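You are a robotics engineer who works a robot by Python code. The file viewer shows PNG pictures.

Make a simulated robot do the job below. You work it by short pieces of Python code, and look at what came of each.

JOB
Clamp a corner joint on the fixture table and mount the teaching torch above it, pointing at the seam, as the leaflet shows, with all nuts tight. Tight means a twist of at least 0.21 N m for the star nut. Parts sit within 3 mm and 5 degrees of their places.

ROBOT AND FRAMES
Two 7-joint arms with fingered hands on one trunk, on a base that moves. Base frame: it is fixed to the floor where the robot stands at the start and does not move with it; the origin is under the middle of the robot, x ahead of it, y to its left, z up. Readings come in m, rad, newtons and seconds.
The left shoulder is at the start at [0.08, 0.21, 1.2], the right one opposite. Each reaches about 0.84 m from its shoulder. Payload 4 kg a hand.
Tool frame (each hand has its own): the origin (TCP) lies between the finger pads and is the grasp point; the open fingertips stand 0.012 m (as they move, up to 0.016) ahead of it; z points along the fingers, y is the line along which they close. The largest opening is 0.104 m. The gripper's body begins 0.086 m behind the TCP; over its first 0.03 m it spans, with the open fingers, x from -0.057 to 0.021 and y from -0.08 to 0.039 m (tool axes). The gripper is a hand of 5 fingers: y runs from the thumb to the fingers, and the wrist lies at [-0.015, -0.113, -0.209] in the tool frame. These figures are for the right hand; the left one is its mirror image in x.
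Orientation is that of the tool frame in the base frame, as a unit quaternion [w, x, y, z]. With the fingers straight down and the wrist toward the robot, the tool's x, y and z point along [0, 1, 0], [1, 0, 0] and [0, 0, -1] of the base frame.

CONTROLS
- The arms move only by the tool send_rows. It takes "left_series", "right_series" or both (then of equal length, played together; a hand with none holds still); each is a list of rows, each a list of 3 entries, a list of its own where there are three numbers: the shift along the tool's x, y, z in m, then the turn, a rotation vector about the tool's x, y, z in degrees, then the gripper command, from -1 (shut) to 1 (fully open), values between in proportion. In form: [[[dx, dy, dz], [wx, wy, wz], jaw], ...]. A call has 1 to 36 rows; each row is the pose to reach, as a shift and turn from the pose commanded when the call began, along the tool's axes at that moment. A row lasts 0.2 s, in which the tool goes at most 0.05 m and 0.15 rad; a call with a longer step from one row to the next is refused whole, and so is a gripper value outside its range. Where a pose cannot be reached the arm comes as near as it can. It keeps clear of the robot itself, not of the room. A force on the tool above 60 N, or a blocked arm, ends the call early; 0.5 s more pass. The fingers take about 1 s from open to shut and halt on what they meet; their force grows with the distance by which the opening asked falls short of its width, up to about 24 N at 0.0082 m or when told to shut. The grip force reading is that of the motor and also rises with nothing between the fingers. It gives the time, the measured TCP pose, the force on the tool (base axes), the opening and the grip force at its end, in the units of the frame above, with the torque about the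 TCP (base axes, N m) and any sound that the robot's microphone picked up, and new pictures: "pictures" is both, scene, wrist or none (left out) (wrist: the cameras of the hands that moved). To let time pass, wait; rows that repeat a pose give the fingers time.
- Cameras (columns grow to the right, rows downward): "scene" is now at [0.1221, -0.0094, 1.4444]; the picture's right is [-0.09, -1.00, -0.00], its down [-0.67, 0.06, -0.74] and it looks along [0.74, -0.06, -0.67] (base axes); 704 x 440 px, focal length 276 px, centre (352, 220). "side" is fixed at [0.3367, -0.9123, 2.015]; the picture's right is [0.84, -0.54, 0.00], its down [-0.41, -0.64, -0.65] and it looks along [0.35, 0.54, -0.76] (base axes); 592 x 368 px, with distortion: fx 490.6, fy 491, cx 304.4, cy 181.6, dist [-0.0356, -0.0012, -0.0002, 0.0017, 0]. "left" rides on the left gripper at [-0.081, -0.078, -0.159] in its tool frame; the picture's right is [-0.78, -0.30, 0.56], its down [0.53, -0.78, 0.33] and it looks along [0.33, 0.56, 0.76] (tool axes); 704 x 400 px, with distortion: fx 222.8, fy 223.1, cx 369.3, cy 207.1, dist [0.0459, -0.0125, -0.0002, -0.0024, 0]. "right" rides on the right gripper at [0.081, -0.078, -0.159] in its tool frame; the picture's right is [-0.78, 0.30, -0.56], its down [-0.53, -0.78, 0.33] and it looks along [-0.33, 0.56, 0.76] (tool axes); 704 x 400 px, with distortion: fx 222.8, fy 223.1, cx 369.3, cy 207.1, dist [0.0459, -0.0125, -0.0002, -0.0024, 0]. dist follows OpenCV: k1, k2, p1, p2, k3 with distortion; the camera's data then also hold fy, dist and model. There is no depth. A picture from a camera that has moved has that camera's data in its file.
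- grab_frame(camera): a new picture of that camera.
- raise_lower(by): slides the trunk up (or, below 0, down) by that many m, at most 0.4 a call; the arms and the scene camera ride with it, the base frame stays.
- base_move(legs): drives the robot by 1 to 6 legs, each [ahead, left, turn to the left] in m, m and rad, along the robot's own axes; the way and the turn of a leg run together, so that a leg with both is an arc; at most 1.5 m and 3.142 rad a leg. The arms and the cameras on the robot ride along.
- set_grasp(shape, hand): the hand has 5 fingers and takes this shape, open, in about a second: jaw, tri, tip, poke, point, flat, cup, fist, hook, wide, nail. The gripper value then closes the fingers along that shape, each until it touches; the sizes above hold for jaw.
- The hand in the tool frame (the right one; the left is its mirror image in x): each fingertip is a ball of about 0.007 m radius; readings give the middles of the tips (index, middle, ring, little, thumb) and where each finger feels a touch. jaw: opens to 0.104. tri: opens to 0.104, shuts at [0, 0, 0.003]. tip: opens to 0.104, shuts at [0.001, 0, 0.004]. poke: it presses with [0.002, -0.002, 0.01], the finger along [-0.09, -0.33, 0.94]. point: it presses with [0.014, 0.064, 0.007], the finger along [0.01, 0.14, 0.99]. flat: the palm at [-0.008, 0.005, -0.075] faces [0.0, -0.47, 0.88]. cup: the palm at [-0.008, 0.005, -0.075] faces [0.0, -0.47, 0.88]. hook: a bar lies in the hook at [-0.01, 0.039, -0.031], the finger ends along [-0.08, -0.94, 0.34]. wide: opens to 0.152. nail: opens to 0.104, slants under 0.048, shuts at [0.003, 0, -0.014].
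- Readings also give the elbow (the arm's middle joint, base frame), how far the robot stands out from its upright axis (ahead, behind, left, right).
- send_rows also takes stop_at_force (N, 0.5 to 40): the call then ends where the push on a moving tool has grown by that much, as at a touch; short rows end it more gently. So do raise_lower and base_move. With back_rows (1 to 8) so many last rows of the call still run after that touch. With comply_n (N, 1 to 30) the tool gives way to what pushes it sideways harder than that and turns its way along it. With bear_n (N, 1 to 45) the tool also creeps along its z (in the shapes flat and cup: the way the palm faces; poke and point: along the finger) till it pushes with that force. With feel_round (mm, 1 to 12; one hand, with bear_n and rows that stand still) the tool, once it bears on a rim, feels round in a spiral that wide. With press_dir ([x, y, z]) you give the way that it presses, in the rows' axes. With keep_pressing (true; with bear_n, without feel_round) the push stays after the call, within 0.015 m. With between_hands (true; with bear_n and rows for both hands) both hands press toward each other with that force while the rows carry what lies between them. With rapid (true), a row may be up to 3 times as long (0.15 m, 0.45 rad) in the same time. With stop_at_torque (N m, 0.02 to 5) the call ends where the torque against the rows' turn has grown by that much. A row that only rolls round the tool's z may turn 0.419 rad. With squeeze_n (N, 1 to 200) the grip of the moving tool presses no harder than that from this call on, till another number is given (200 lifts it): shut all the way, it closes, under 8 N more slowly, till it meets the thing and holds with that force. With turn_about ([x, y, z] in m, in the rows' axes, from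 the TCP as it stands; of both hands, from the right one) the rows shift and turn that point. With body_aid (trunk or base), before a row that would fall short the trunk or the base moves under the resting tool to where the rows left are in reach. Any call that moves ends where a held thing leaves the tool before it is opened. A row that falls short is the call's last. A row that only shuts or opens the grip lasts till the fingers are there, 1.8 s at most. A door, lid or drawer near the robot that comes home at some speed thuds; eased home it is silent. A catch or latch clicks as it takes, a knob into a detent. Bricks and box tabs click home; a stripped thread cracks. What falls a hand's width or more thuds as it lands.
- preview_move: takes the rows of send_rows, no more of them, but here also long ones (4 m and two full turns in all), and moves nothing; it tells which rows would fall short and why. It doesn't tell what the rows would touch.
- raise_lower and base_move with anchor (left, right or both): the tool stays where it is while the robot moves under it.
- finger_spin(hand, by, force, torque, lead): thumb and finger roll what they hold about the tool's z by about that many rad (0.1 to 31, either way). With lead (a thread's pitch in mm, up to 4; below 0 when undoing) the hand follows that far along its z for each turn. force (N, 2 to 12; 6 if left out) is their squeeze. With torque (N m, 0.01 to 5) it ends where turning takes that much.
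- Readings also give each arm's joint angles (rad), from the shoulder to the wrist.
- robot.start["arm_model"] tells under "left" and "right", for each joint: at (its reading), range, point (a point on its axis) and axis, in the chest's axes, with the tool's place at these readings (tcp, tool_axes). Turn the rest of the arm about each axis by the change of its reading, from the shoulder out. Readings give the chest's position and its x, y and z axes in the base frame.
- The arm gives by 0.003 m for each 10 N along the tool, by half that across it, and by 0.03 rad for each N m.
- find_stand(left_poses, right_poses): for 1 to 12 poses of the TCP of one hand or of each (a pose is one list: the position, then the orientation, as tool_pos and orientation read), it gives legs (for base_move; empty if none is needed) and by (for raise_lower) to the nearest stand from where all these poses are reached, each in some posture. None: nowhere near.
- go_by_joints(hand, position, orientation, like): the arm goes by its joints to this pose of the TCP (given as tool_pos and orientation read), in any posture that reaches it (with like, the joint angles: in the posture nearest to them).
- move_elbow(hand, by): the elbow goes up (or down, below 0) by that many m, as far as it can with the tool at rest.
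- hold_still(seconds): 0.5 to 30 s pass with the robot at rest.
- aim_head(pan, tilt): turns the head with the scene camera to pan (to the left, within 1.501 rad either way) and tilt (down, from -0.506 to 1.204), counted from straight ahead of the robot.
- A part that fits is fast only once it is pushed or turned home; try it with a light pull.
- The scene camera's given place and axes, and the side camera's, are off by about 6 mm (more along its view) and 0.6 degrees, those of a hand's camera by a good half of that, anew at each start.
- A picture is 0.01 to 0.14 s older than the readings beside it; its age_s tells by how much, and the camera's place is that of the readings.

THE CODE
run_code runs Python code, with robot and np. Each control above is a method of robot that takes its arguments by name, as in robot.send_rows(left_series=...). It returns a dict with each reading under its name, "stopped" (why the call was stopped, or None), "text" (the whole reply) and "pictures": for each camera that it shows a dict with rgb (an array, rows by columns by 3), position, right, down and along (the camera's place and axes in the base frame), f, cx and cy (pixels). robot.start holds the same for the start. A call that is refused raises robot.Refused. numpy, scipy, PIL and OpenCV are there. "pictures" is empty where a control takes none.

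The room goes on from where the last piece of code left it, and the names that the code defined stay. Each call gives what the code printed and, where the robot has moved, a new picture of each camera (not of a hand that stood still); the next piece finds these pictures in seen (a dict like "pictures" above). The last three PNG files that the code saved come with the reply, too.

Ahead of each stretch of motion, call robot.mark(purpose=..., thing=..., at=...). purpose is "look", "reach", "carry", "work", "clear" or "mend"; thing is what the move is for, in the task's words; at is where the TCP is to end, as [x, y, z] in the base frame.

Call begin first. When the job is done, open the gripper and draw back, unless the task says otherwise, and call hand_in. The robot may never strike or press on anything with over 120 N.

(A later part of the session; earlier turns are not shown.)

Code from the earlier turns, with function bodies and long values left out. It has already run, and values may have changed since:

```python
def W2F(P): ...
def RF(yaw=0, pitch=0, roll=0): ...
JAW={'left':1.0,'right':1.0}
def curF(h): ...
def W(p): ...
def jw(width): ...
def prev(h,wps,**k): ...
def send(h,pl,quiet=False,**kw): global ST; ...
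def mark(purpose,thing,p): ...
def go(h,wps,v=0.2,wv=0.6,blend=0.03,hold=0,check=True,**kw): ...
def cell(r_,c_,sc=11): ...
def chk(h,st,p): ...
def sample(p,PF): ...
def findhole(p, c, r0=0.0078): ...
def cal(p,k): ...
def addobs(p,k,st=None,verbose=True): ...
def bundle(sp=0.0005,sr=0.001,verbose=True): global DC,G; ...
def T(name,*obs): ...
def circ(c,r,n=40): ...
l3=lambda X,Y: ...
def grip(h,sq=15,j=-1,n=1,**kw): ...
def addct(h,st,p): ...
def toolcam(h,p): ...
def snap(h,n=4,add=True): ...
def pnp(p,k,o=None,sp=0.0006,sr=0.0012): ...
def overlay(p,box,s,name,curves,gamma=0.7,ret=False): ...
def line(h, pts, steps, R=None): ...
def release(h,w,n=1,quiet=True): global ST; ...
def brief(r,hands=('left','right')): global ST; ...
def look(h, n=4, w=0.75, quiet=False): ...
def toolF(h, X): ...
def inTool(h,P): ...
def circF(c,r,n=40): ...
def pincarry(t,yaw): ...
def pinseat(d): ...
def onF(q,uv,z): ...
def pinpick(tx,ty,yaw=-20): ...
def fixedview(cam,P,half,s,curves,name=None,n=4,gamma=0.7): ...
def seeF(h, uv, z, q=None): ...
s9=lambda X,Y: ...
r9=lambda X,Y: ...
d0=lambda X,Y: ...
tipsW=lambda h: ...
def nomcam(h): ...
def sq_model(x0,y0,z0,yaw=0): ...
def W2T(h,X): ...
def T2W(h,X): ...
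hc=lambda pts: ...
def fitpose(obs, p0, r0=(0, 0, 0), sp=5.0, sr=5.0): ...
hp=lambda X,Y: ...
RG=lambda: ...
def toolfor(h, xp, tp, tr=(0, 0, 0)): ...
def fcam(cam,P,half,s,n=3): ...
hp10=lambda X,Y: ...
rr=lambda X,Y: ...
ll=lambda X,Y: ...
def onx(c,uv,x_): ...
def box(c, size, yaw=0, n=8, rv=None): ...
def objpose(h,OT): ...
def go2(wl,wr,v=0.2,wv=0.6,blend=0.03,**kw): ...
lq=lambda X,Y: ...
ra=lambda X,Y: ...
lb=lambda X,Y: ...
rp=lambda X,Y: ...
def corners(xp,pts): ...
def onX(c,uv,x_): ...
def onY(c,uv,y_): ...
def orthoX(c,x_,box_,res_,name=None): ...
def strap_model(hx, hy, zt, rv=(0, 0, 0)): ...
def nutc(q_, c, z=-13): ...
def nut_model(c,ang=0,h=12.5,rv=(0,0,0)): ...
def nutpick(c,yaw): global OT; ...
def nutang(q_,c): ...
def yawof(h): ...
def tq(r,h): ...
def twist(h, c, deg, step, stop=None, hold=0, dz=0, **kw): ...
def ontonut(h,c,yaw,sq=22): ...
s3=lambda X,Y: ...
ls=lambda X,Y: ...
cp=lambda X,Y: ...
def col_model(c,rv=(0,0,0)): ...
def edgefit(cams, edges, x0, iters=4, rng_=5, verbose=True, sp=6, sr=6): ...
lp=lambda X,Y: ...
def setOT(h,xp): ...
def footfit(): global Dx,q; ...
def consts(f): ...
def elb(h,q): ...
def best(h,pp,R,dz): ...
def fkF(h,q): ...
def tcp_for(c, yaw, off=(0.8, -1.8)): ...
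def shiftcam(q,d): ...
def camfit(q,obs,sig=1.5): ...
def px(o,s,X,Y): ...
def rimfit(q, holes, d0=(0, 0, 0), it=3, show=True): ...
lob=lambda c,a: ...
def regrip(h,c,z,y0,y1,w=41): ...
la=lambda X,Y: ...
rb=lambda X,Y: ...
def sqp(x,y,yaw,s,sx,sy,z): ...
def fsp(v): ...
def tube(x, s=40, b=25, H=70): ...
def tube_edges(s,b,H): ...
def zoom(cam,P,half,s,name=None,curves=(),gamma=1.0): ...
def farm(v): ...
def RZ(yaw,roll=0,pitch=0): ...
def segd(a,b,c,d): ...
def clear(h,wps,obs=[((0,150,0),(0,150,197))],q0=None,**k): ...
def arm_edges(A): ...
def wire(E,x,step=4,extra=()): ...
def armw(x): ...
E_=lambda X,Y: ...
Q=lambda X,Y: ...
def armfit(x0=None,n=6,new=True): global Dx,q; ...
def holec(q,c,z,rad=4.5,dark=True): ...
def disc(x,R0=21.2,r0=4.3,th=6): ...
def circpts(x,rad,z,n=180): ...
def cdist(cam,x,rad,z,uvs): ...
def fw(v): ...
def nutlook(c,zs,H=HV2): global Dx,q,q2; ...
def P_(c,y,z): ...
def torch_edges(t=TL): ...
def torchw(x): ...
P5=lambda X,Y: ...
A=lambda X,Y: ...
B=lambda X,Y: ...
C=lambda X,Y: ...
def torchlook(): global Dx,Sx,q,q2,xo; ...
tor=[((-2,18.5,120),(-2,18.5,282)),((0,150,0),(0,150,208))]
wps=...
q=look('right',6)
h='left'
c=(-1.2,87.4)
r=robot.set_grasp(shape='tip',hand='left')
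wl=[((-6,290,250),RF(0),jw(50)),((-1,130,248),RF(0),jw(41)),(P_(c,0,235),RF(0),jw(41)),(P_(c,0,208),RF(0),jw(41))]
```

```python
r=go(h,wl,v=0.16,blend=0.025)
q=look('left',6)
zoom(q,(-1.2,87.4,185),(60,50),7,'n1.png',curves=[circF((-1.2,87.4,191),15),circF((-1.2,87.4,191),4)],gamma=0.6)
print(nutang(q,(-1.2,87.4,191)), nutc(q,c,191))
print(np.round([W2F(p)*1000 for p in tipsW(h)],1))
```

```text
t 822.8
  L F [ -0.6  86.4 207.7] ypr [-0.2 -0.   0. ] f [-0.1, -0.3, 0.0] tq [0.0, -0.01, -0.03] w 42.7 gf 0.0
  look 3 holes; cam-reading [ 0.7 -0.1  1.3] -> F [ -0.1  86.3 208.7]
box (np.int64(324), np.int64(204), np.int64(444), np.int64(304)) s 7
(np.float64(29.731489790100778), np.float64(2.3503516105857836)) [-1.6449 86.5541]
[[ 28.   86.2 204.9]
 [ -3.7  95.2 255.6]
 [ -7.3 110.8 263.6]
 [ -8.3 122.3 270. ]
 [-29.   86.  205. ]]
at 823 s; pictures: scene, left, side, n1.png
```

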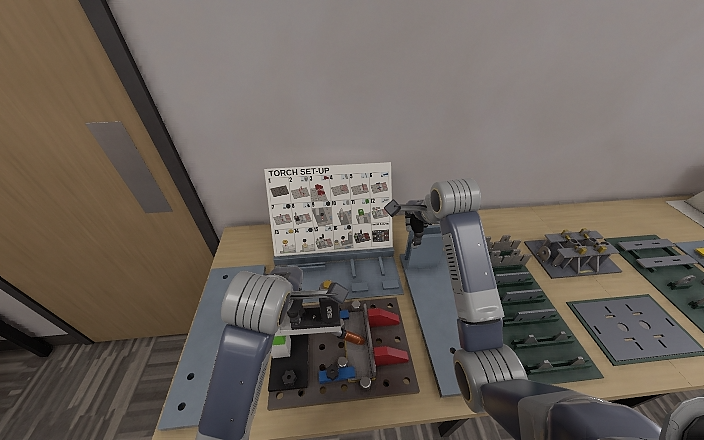

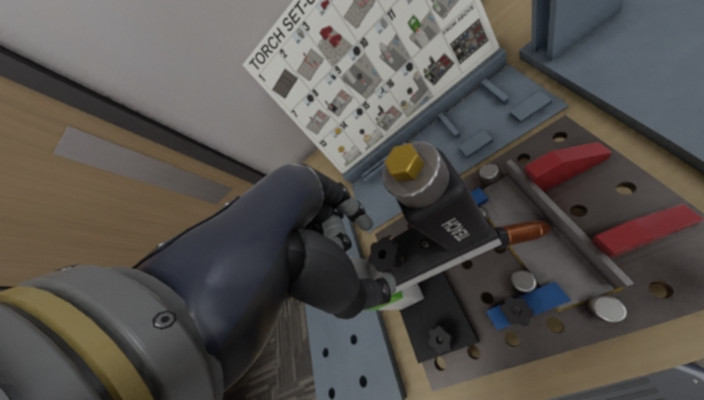

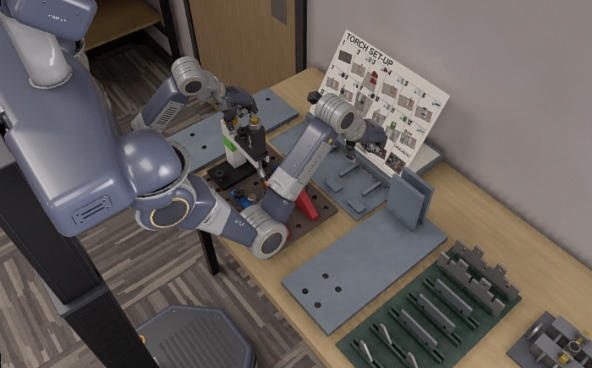

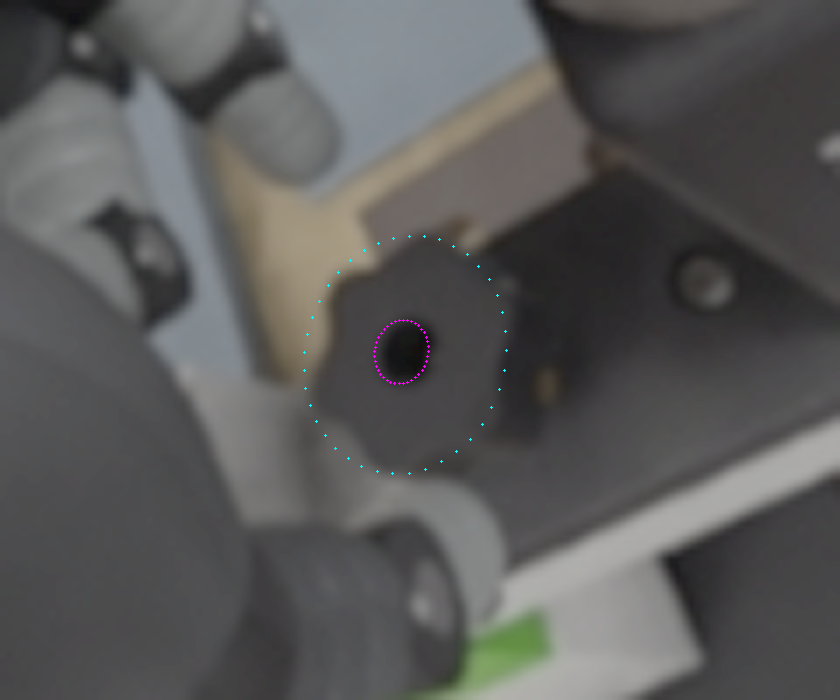

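```python
c=(-1.4,87.2)
r=go(h,[(P_(c,0,187),RF(0),jw(41))],v=0.04)
mark('work','star nut',P_(c,0,182.5))
r=robot.finger_spin(hand='left',by=18,force=8,torque=0.07,lead=1.25); brief(r,(h,)); print(r['text'][-600:])
```

```text
t 824.2
  L F [ -0.9  88.  186.6] ypr [-0.2 -0.   0. ] f [-0.4, -0.7, 1.0] tq [0.0, 0.0, 0.0] w 42.7 gf 0.1
t 876.4 STOP: the twist at the wrist rose to the torque asked for
  L F [  0.4  86.7 183.4] ypr [ 0.1 -0.   0. ] f [0.6, 0.4, -0.5] tq [0.04, 0.0, -0.03] w 29.9 gf 0.0
  > fingers rolled: 17.279
  > strokes: 25
  > stopped: the twist at the wrist rose to the torque asked for
, -0.004, -0.0485], [-0.0248, -0.0071, -0.0561], [-0.0357, -0.0096, -0.0617], [-0.0005, -0.0294, 0.0028]]
right_joint angles: [0.129, 0.682, -0.173, 1.55, 0.082, -1.574, 0.072]
right_elbow: [0.5877, -0.3545, 1.1383]
trunk travel left (down, up): [-0.759, 0.081]
robot x, y, heading: [0.3083, -0.15, 0.107]
stands out: [0.646, 0.27, 0.291, 0.286]
chest position: [0.3131, -0.149, 1.384]
chest axes: [[0.9941, 0.1086, -0.0024], [-0.1086, 0.9941, 0.0003], [0.0024, 0.0, 1.0]]
head pan, tilt: [-0.087, 0.728]
fingers rolled: 17.279
strokes: 25
stopped: the twist at the wrist rose to the torque asked for
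at 876 s; pictures: scene, left, side
```

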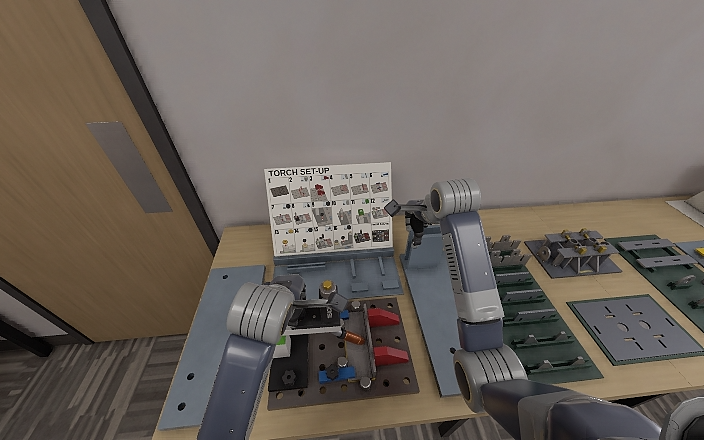

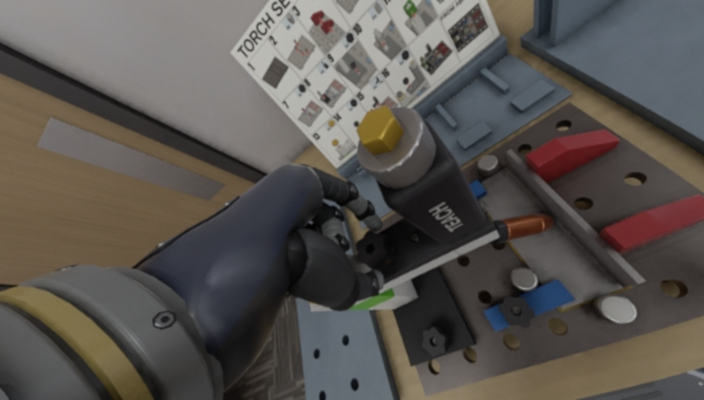

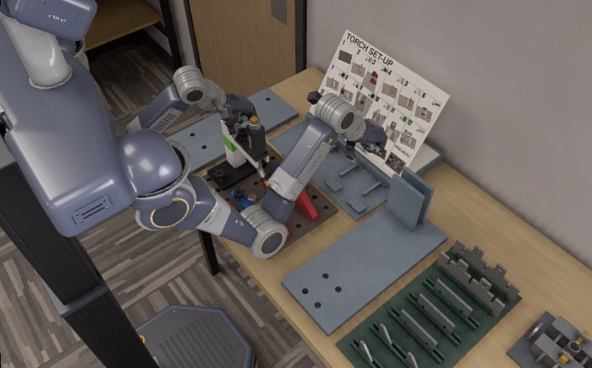

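```python
q=look('left',8)
for z in (185,186,187,188,189): print(z,np.round(nutc(q,(-1.4,87),z),2),np.round(nutang(q,(-1.4,87,z)),1))
zoom(q,(-1.2,87.4,182),(50,42),8,'n1.png',curves=[circF((-1.4,87.0,187),15),circF((-1.4,87.0,187),4)],gamma=0.55)
zoom(q,(-1.2,87.4,182),(50,42),8,'n2.png',gamma=0.5)
print(np.round([W2F(p)*1000 for p in tipsW(h)],1))
```

```text
look 0 holes; cam-reading [-0.6 -0.2  0.1] -> F [  0.1  86.7 183.4]
185 [-0.64 86.51] [-19.2   4.4]
186 [-1.13 85.99] [-20.5   3.8]
187 [-1.61 85.47] [-23.    2.6]
188 [-2.1  84.96] [-24.9   1.8]
189 [-2.59 84.44] [-27.1   0.9]
box (np.int64(321), np.int64(207), np.int64(421), np.int64(291)) s 8
box (np.int64(321), np.int64(207), np.int64(421), np.int64(291)) s 8
[[ 22.2  78.4 178.9]
 [ -4.2  95.4 234.5]
 [ -6.7 110.1 242.7]
 [ -7.7 122.6 249. ]
 [-21.7  96.  180. ]]
at 876 s; pictures: n1.png, n2.png
```

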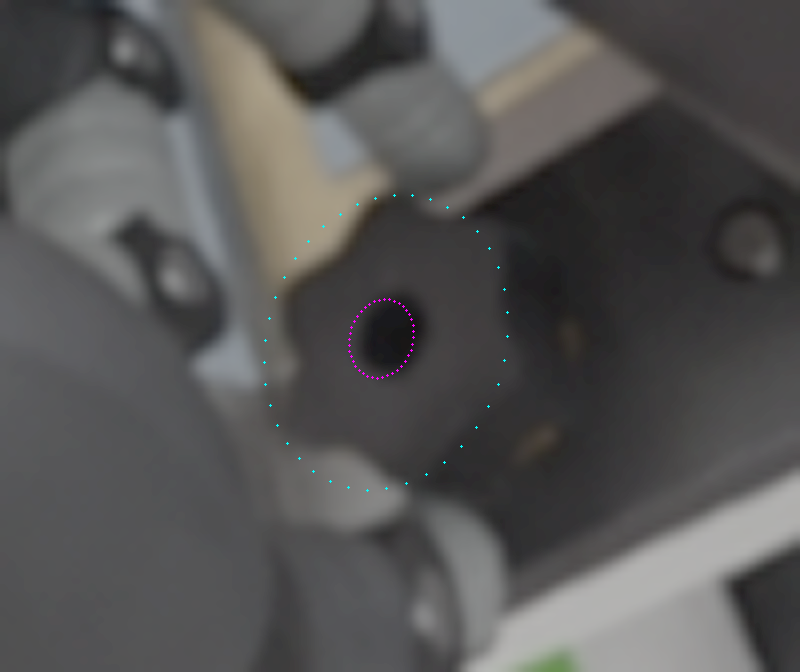

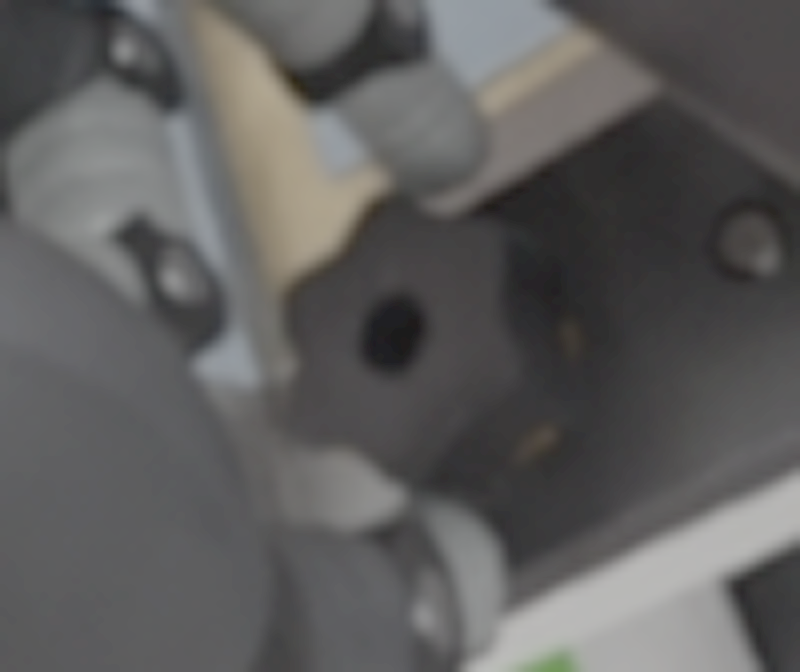

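```python
zoom(q,(-1.2,87.4,182),(50,42),8,'n1.png',curves=[lob((-0.8,86.5,185.3),-19)],gamma=0.5)
print(nutang(q,(-0.8,86.5,185.3)))
```

```text
box (np.int64(321), np.int64(207), np.int64(421), np.int64(291)) s 8
(np.float64(-17.121137655515493), np.float64(4.274929856613628))
at 876 s; pictures: n1.png
```

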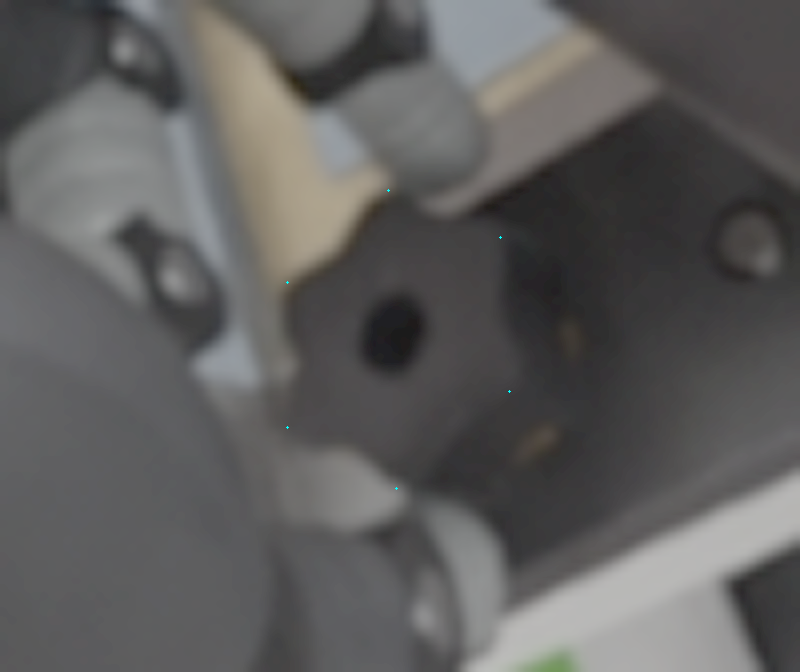

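```python
c=(-1.0,87.0)
mark('work','star nut',P_(c,-28,182.5))
r=release(h,41)
r=go(h,[(P_(c,9,182.5),RF(9),jw(41))],v=0.04,wv=0.5)
print(np.round([W2F(p)*1000 for p in tipsW(h)],1)[[0,4]])
r=grip(h,22,n=3)
print(np.round([W2F(p)*1000 for p in tipsW(h)],1)[[0,4]])
```

```text
t 878.3
  L F [ -1.4  88.6 183.5] ypr [ 9.1  0.3 -0.2] f [0.1, 0.0, -0.5] tq [-0.01, -0.01, 0.01] w 39.1 gf 0.0
[[ 25.2  92.4 180. ]
 [-29.4  83.9 180.7]]
t 880.0
  L F [ -1.9  90.5 182.9] ypr [ 9.6  0.2 -0.1] f [-1.0, 2.7, -0.3] tq [0.02, -0.02, 0.19] w 24.9 gf 22.0
  > left_touch: [[-0.0058, 0.015, 0.0042], -, -, -, [-0.0009, -0.014, 0.003]]
  tips [[-7.7, 19.3, 4.3], [8.1, -2.6, -55.9], [-0.4, -18.6, 2.6]]
[[ 18.4  86.1 178.7]
 [-20.2  87.  180.2]]
at 880 s; pictures: scene, left, side
```

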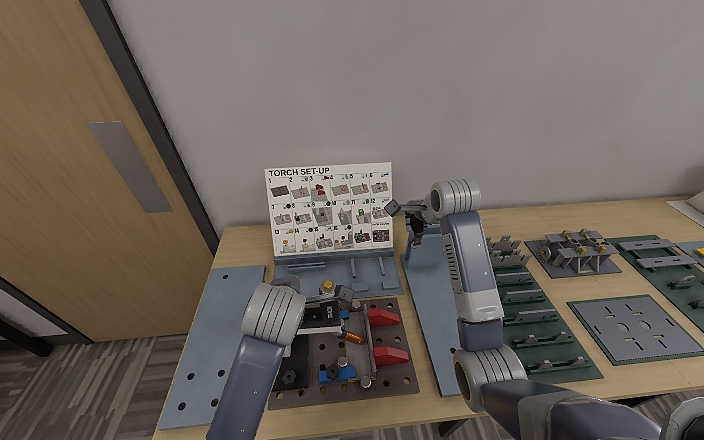

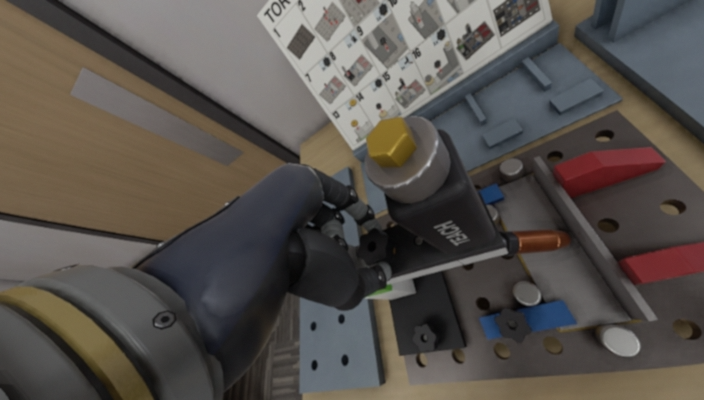

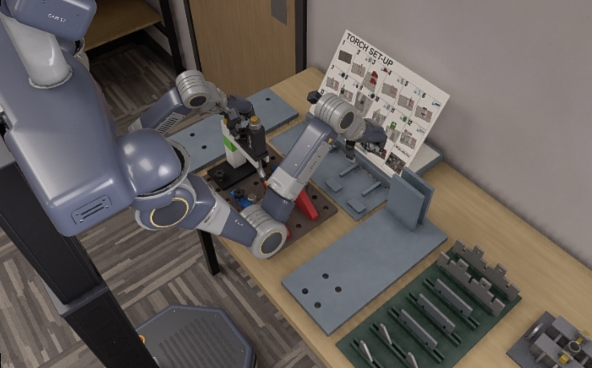

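```python
r=twist(h,c,-24,1.0,stop=0.10)
print(np.round([W2F(p)*1000 for p in tipsW(h)],1)[[0,4]])
```

```text
t 885.1
  L F [  0.1  90.  182.4] ypr [-14.5   0.1   0.2] f [-1.5, 2.6, 1.1] tq [0.0, -0.06, 0.26] w 22.9 gf 22.2
  > left_touch: [[-0.0048, 0.0145, 0.0044], -, -, -, [-0.0006, -0.0136, 0.0033]]
[[ 17.1  80.7 178.8]
 [-18.1  94.3 179.8]]
at 885 s; pictures: scene, left, side
```

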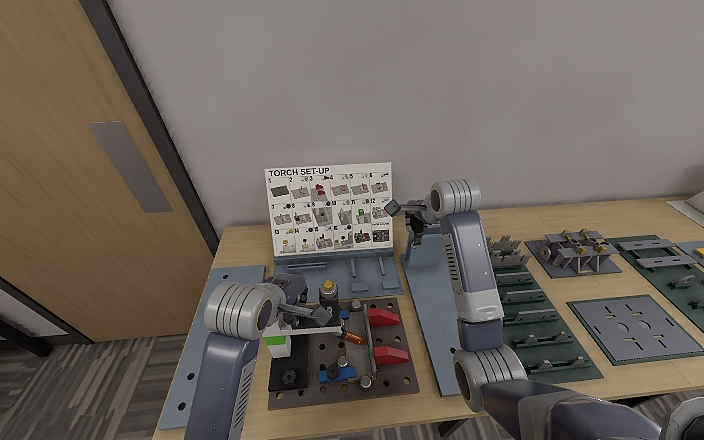

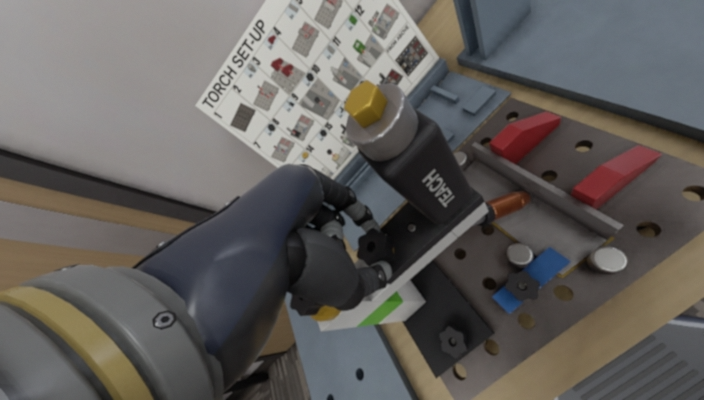

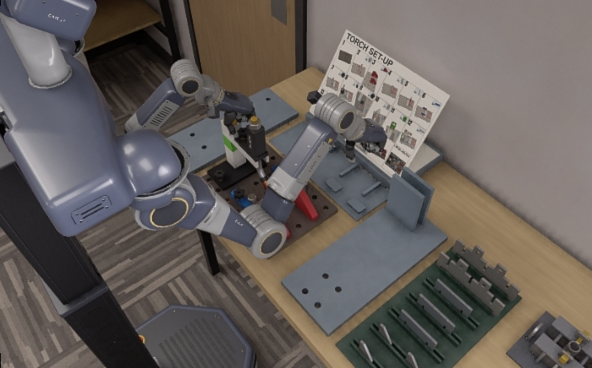

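```python
r=twist(h,c,-6,1.0,hold=3)
print(np.round([W2F(p)*1000 for p in tipsW(h)],1)[[0,4]])
print([l for l in r['text'].split('\n') if 'mean' in l or 'sound' in l or 'torque' in l])
q=look('left',6)
print(nutang(q,(-0.8,86.5,185.3)))
zoom(q,(-1.2,87.4,182),(50,42),8,'n1.png',gamma=0.5)
```

```text
t 887.0
  L F [  0.3  91.7 183. ] ypr [-20.6  -0.    0. ] f [-0.6, 4.0, 0.2] tq [0.04, -0.02, 0.23] w 23.3 gf 21.6
  > left_touch: [[-0.0044, 0.0151, 0.0034], -, -, -, [-0.0034, -0.0151, 0.003]]
[[ 16.3  80.6 179.4]
 [-18.4  95.4 180.2]]
['left_mean force: [-0.61, 4.48, 0.52]', 'left_wrist_torque: [0.04, -0.02, 0.23]', 'right_mean force: [0.05, 0.04, -0.33]', 'right_wrist_torque: [-0.02, 0.02, -0.02]']
  look 4 holes; cam-reading [ 0.5 -1.3 -0.4] -> F [  0.6  90.7 182.7]
(np.float64(20.94051092356567), np.float64(3.614575231677691))
box (np.int64(324), np.int64(205), np.int64(424), np.int64(289)) s 8
at 887 s; pictures: scene, left, side, n1.png
```

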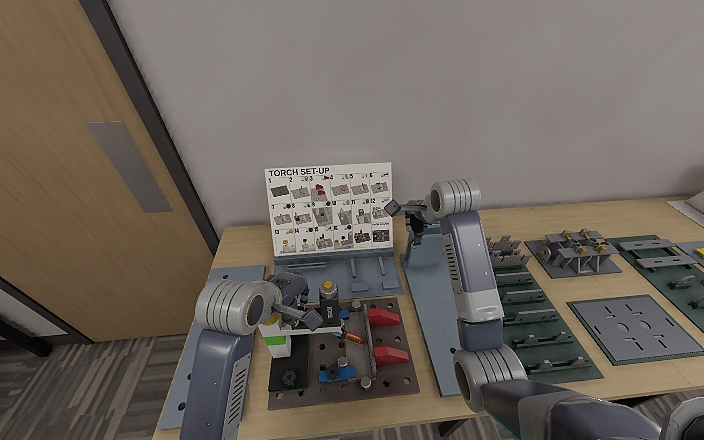

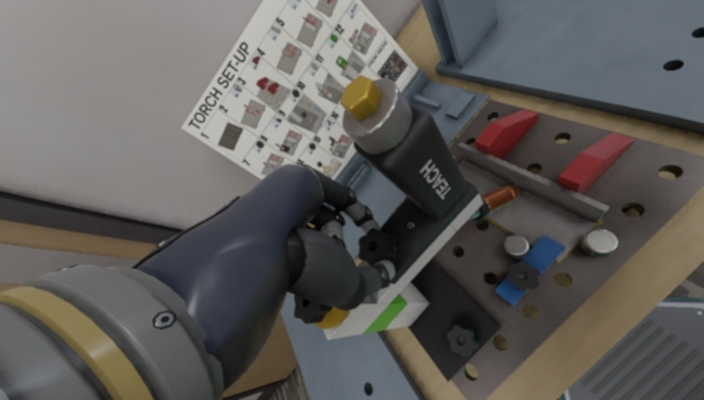

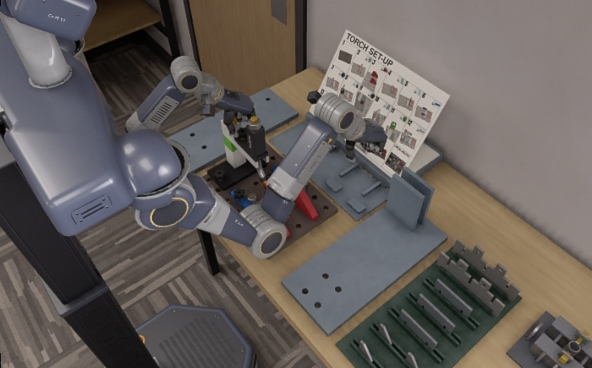

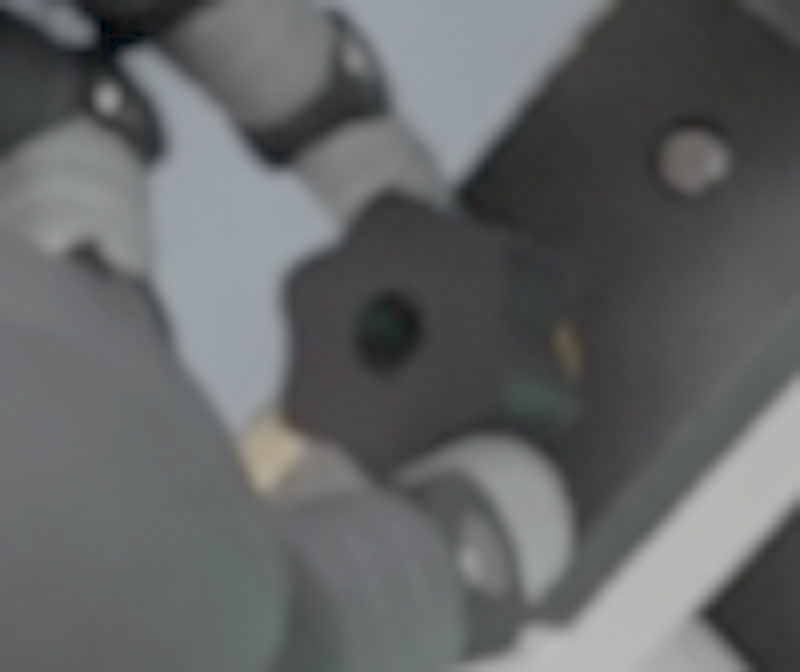

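```python
p0=curF(h); y0=yawof(h); print(p0,y0)
y1=y0-11; p1=np.array(P_(c,y1,182.5))
n=11
pl=[(W(p0+(p1-p0)*min(1,i/6)),RF(y0+(y1-y0)*i/n),JAW[h]) for i in range(1,n+1)]
r=send(h,pl,stop_at_torque=0.075)
print(np.round([W2F(p)*1000 for p in tipsW(h)],1)[[0,4]])
q=look('left',6)
print(nutang(q,(-0.8,86.5,185.3)))
zoom(q,(-1.2,87.4,182),(50,42),8,'n1.png',gamma=0.5)
```

```text
[  0.6033  90.6639 182.7173] -20.57897995679584
t 890.4
  L F [  0.2  89.8 182.8] ypr [-31.3   0.2   0.1] f [1.9, 9.1, 1.9] tq [0.04, 0.0, 0.24] w 23.1 gf 21.8
  > left_touch: [[-0.0049, 0.0153, 0.0037], -, -, -, [-0.0044, -0.0153, 0.0032]]
[[ 14.4  76.5 178.6]
 [-19.7  94.5 179.9]]
  look 4 holes; cam-reading [ 0.9 -0.   0. ] -> F [  0.9  89.7 182.8]
(np.float64(21.720945505841613), np.float64(2.126171555927465))
box (np.int64(324), np.int64(205), np.int64(424), np.int64(289)) s 8
at 890 s; pictures: scene, left, side, n1.png
```

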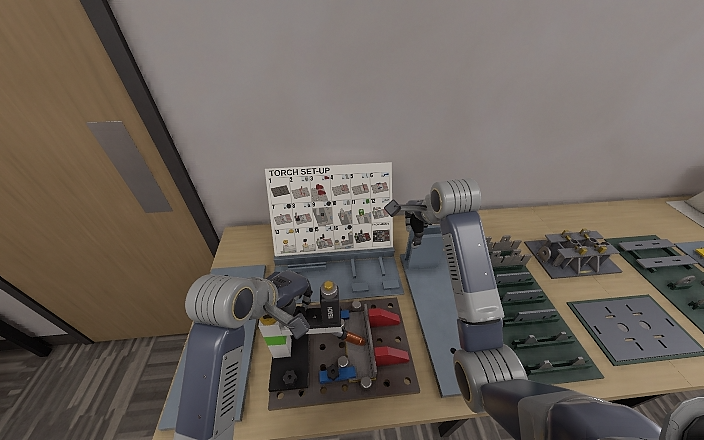

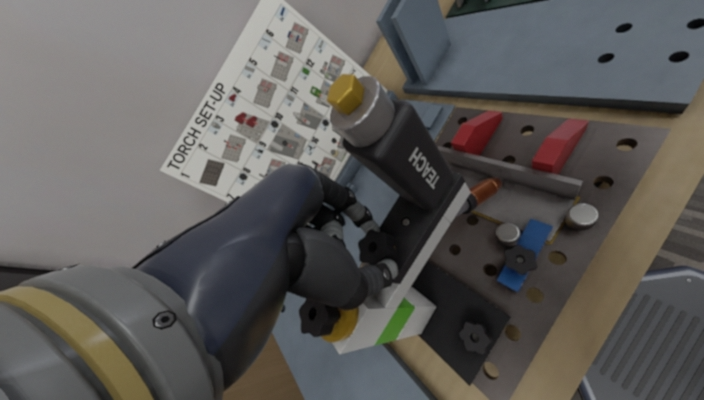

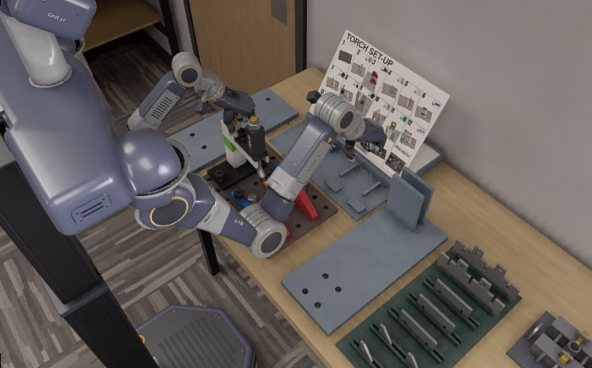

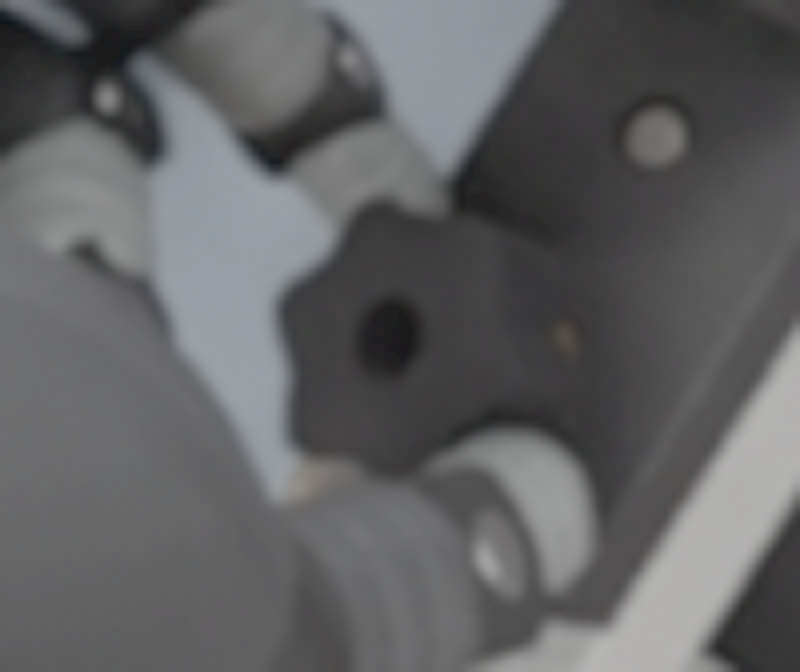

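```python
L=[]
for i in range(12):
    r_=robot.grab_frame(camera='left')
    if 'left_wrist_torque' in r_: L.append(r_['left_wrist_torque']+r_['left_force'])
print(list(r_.keys()))
if L: print(np.array(L), np.mean(L,0))
```

```text
['stopped', 'text', 'taken', 'pictures']
at 890 s; pictures: none, as the robot has not moved
```

```python
L=[]
for i in range(3):
    r_=robot.hold_still(seconds=0.5); L.append(list(r_['left_wrist_torque'])+list(r_['left_force']))
brief(r_,('left',))
print(np.array(L), np.mean(L,0))
print(np.round([W2F(p)*1000 for p in tipsW(h)],1)[[0,4]])
```

```text
t 891.9
  L F [ -1.1  87.  183. ] ypr [-31.8   0.1   0.1] f [-2.3, 4.6, 1.2] tq [0.09, 0.03, 0.11] w 21.4 gf 21.8
  > left_touch: [[-0.0021, 0.0143, 0.004], -, -, -, [-0.002, -0.0149, 0.0028]]
[[ 0.01  0.    0.23  0.8   6.9   1.4 ]
 [ 0.01  0.04  0.11 -0.9   5.3   1.  ]
 [ 0.09  0.03  0.11 -2.3   4.6   1.2 ]] [ 0.0367  0.0233  0.15   -0.8     5.6     1.2   ]
[[ 13.7  76.9 179.1]
 [-19.6  95.3 178.6]]
at 892 s; pictures: scene, side
```

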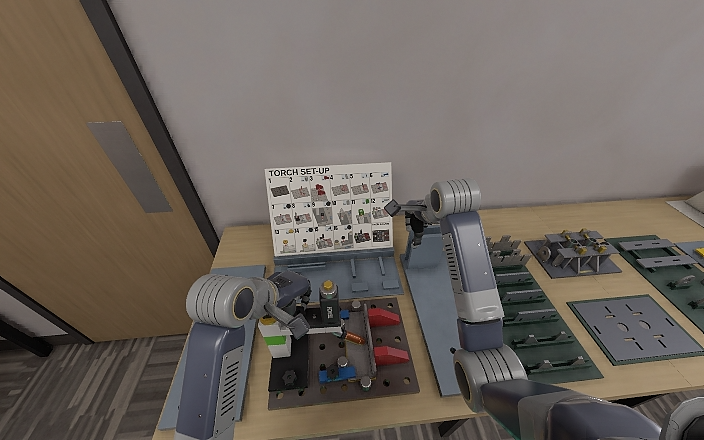

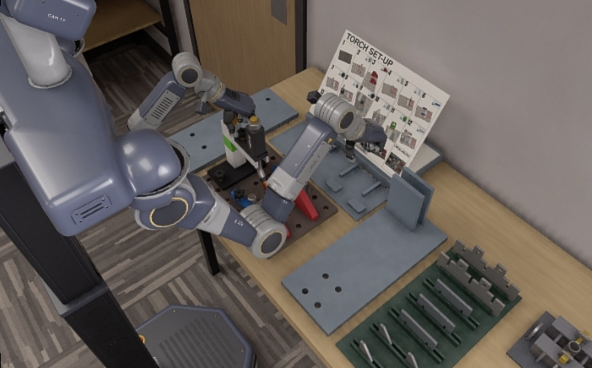

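```python
q0=q
q=look('left',8)
print(nutang(q,(-0.8,86.5,185.3)), nutc(q,(-1,87),185.3), nutc(q0,(-1,87),185.3))
zoom(q,(-1.2,87.4,182),(50,42),8,'n1.png',curves=[lob((-0.8,86.5,185.3),21)],gamma=0.5)
zoom(q0,(-1.2,87.4,182),(50,42),8,'n0.png',curves=[lob((-0.8,86.5,185.3),21)],gamma=0.5)
print(r_['text'])
```

```text
look 4 holes; cam-reading [ 0.7  0.3 -0.5] -> F [ -0.5  87.2 182.6]
(np.float64(22.288088091291574), np.float64(2.4894348713534624)) [-1.2378 87.3797] [-1.4009 87.2693]
box (np.int64(321), np.int64(206), np.int64(421), np.int64(290)) s 8
box (np.int64(324), np.int64(205), np.int64(424), np.int64(289)) s 8
t: 891.9
left_tool_pos: [0.7265, -0.0154, 1.0877]
left_orientation: [0.0, 0.846, 0.533, 0.001]
left_force: [-2.3, 4.6, 1.2]
left_mean force: [-2.08, 4.99, 1.06]
left_wrist_torque: [0.09, 0.03, 0.11]
left_grip_width: 0.0214
left_gripper_force: 21.8
left_shape: tip
left_fingertips: [[-0.0008, 0.0179, 0.0039], [0.0079, -0.0024, -0.058], [0.0266, -0.005, -0.0659], [0.037, -0.0047, -0.0713], [-0.0027, -0.0201, 0.0044]]
left_touch: [[-0.0021, 0.0143, 0.004], -, -, -, [-0.002, -0.0149, 0.0028]]
left_joint angles: [-0.154, 0.223, -0.045, 2.053, 0.22, -1.655, -0.265]
left_elbow: [0.4129, 0.0655, 1.0864]
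right_tool_pos: [0.9223, -0.2815, 1.1256]
right_orientation: [0.0, 0.669, 0.744, 0.0]
right_force: [-0.4, 0.7, -0.1]
right_mean force: [0.05, 0.04, 0.02]
right_wrist_torque: [-0.01, -0.02, 0.0]
right_grip_width: 0.043
right_gripper_force: 0.0
right_shape: tip
right_fingertips: [[-0.0006, 0.0286, 0.0034], [-0.0087, -0.004, -0.0485], [-0.0248, -0.0071, -0.0561], [-0.0357, -0.0096, -0.0617], [-0.0005, -0.0294, 0.0028]]
right_joint angles: [0.129, 0.684, -0.173, 1.548, 0.082, -1.574, 0.072]
right_elbow: [0.5877, -0.3545, 1.1383]
trunk travel left (down, up): [-0.759, 0.081]
robot x, y, heading: [0.3082, -0.15, 0.107]
stands out: [0.646, 0.27, 0.285, 0.285]
chest position: [0.3117, -0.1476, 1.3843]
chest axes: [[0.9941, 0.1086, -0.0021], [-0.1086, 0.9941, -0.0008], [0.002, 0.001, 1.0]]
head pan, tilt: [-0.087, 0.728]
at 892 s; pictures: n1.png, n0.png
```

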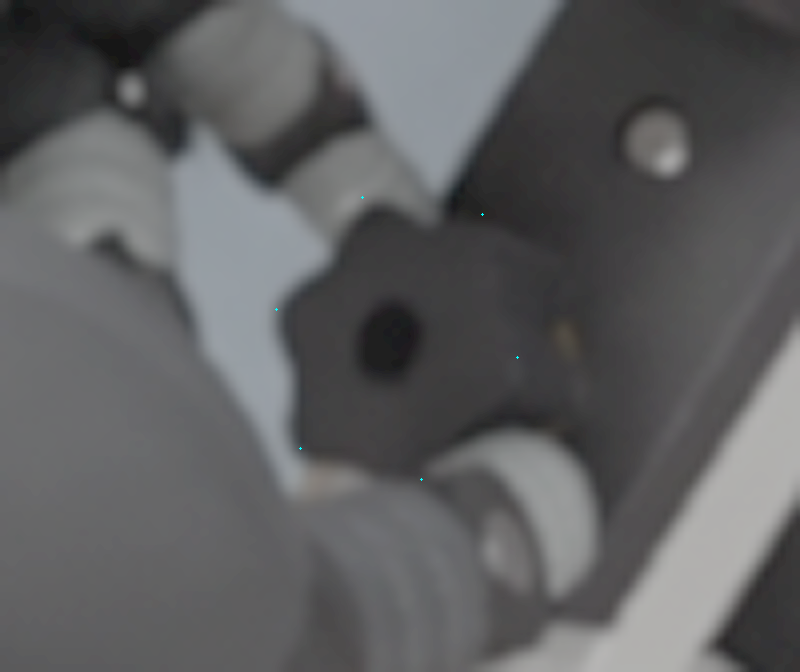

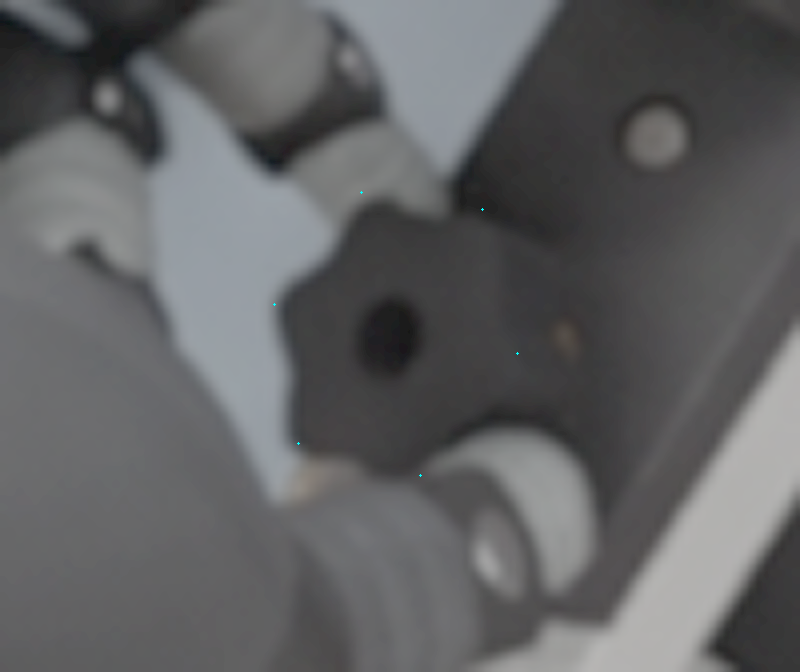

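```python
c=(-1.6,87.1)
mark('work','star nut',P_(c,10,183))
r=release(h,41)
r=go(h,[(P_(c,0,183.5),RF(0),jw(41)),(P_(c,33,183.5),RF(33),jw(41))],v=0.05,wv=0.6)
r=grip(h,22,n=2)
print(np.round([W2F(p)*1000 for p in tipsW(h)],1)[[0,4]])
```

```text
t 897.0
  L F [ -1.6  85.7 182.5] ypr [32.5  0.3 -0.4] f [-0.5, 0.2, -0.3] tq [0.02, -0.01, 0.01] w 40.3 gf 0.1
t 898.5
  L F [ -2.   87.6 182.7] ypr [32.6  0.3 -0.3] f [-1.8, 2.4, 0.9] tq [0.04, -0.02, 0.19] w 26.1 gf 22.1
  > left_touch: [[-0.0059, 0.0158, 0.004], -, -, -, [-0.0022, -0.013, 0.0033]]
  tips [[-7.6, 20.2, 3.7], [8.2, -4.0, -52.2], [-1.3, -17.9, 3.3]]
[[ 19.1  92.1 179.1]
 [-16.4  76.9 179.3]]
at 898 s; pictures: scene, left, side
```

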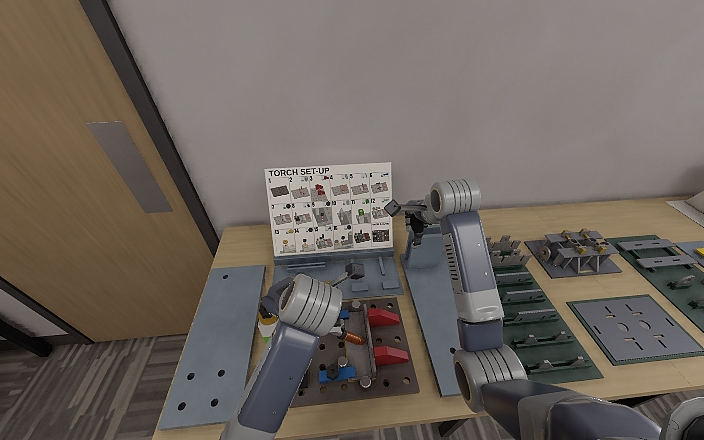

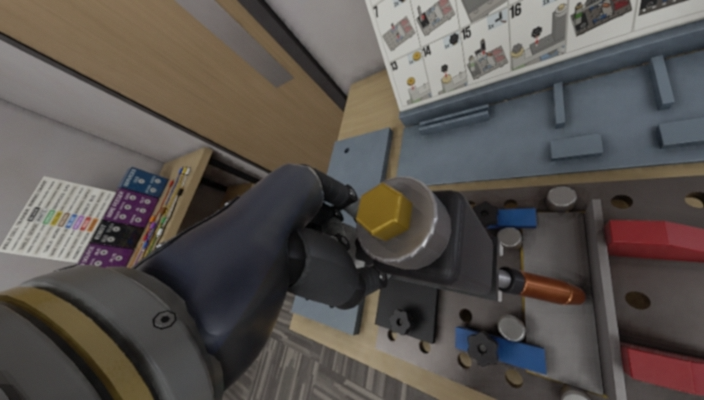

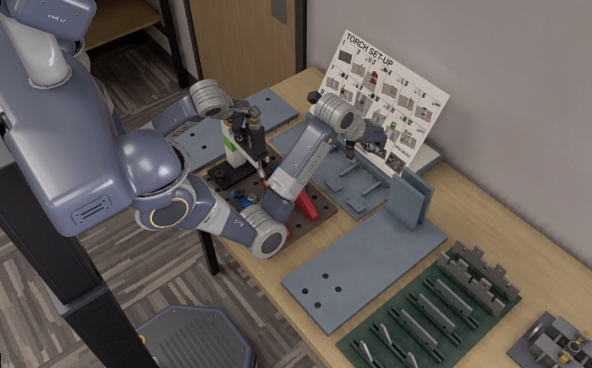

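```python
p0=curF(h); y0=yawof(h); print(p0,y0)
n=16
pl=[(W(P_(c,y0-i*1.0,183)),RF(y0-i*1.0),JAW[h]) for i in range(1,n+1)]
r=send(h,pl,stop_at_torque=0.09)
print(np.round([W2F(p)*1000 for p in tipsW(h)],1)[[0,4]])
q=look('left',6)
print(nutang(q,(-1.2,87.2,185.3)))
zoom(q,(-1.2,87.4,182),(50,42),8,'n1.png',curves=[lob((-1.2,87.2,185.3),16)],gamma=0.5)
```

```text
[ -2.015   87.6136 182.6881] 32.63062074693668
t 902.2
  L F [ -1.1  88.  181.7] ypr [17.1 -0.4  0. ] f [-4.3, 3.3, -0.1] tq [0.07, -0.01, 0.21] w 24.2 gf 22.4
  > left_touch: [[-0.0047, 0.016, 0.004], -, -, -, [-0.0042, -0.0143, 0.0036]]
[[ 20.   89.6 178.2]
 [-16.2  77.5 178.3]]
  look 2 holes; cam-reading [-0.4  0.6 -0.3] -> F [ -1.3  88.5 181.5]
(np.float64(16.850802796078614), np.float64(2.24488326055686))
box (np.int64(321), np.int64(205), np.int64(421), np.int64(289)) s 8
at 902 s; pictures: scene, left, side, n1.png
```

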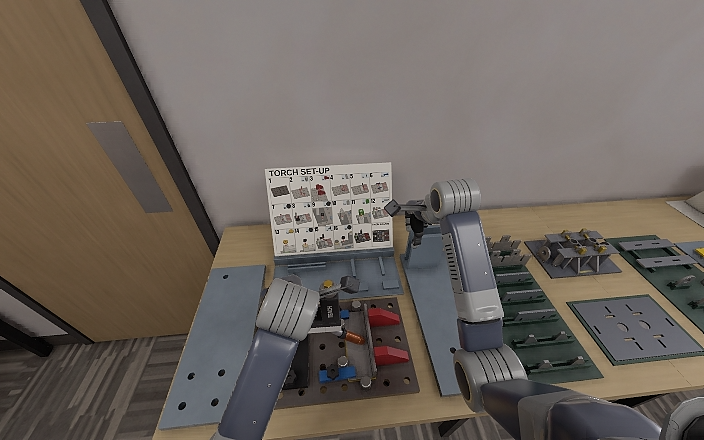

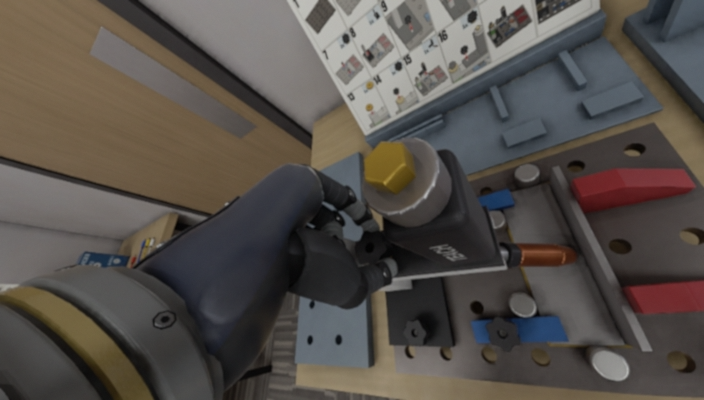

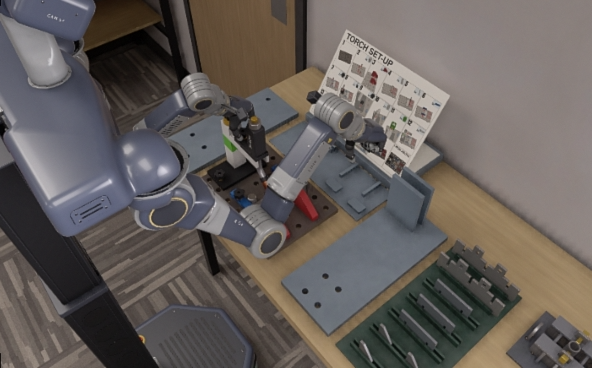

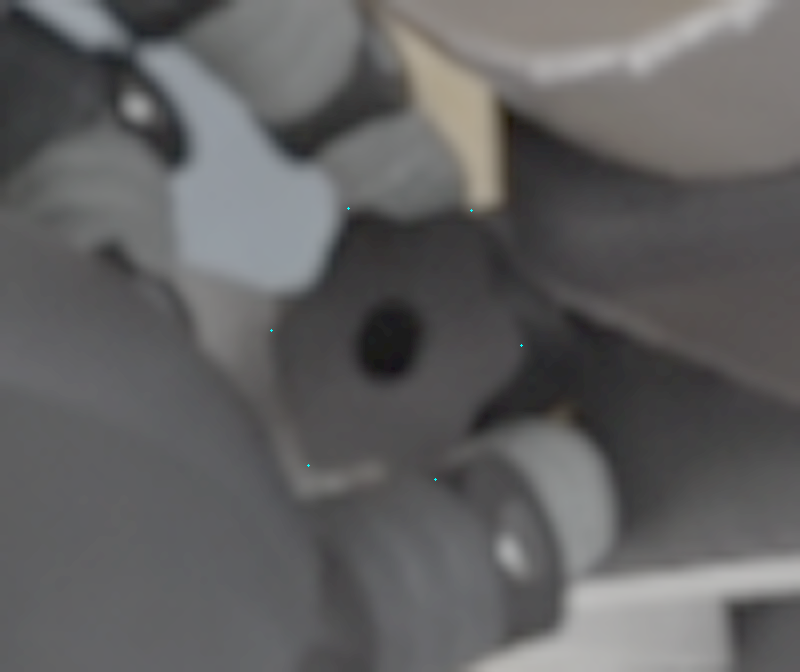

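```python
y0=yawof(h)
n=18
pl=[(W(P_(c,y0-i*1.5,183)),RF(y0-i*1.5),JAW[h]) for i in range(1,n+1)]
r=send(h,pl,stop_at_torque=0.06)
print(np.round([W2F(p)*1000 for p in tipsW(h)],1)[[0,4]])
q=look('left',6)
print(nutang(q,(-1.2,87.2,185.3)))
zoom(q,(-1.2,87.4,182),(50,42),8,'n1.png',curves=[lob((-1.2,87.2,185.3),16)],gamma=0.5)
```

```text
t 903.8 STOP: stopped in row 6 (left hand): the torque grew by the amount asked; the commanded pose is now the measured one
  L F [ -0.9  82.2 182.2] ypr [10.5  0.1 -0.2] f [-0.2, -7.7, -0.2] tq [0.02, 0.01, 0.09] w 23.4 gf 22.3
  > left_touch: [[-0.0053, 0.0126, 0.0036], -, -, -, [0.0001, -0.0133, 0.0029]]
[[ 15.1  77.4 178.3]
 [-17.4  78.7 179.5]]
  look 2 holes; cam-reading [ 0.1  0.3 -0.2] -> F [ -0.8  82.4 182. ]
(np.float64(17.422840040786948), np.float64(1.6894559194713539))
box (np.int64(315), np.int64(208), np.int64(415), np.int64(292)) s 8
at 904 s; pictures: scene, left, side, n1.png
```

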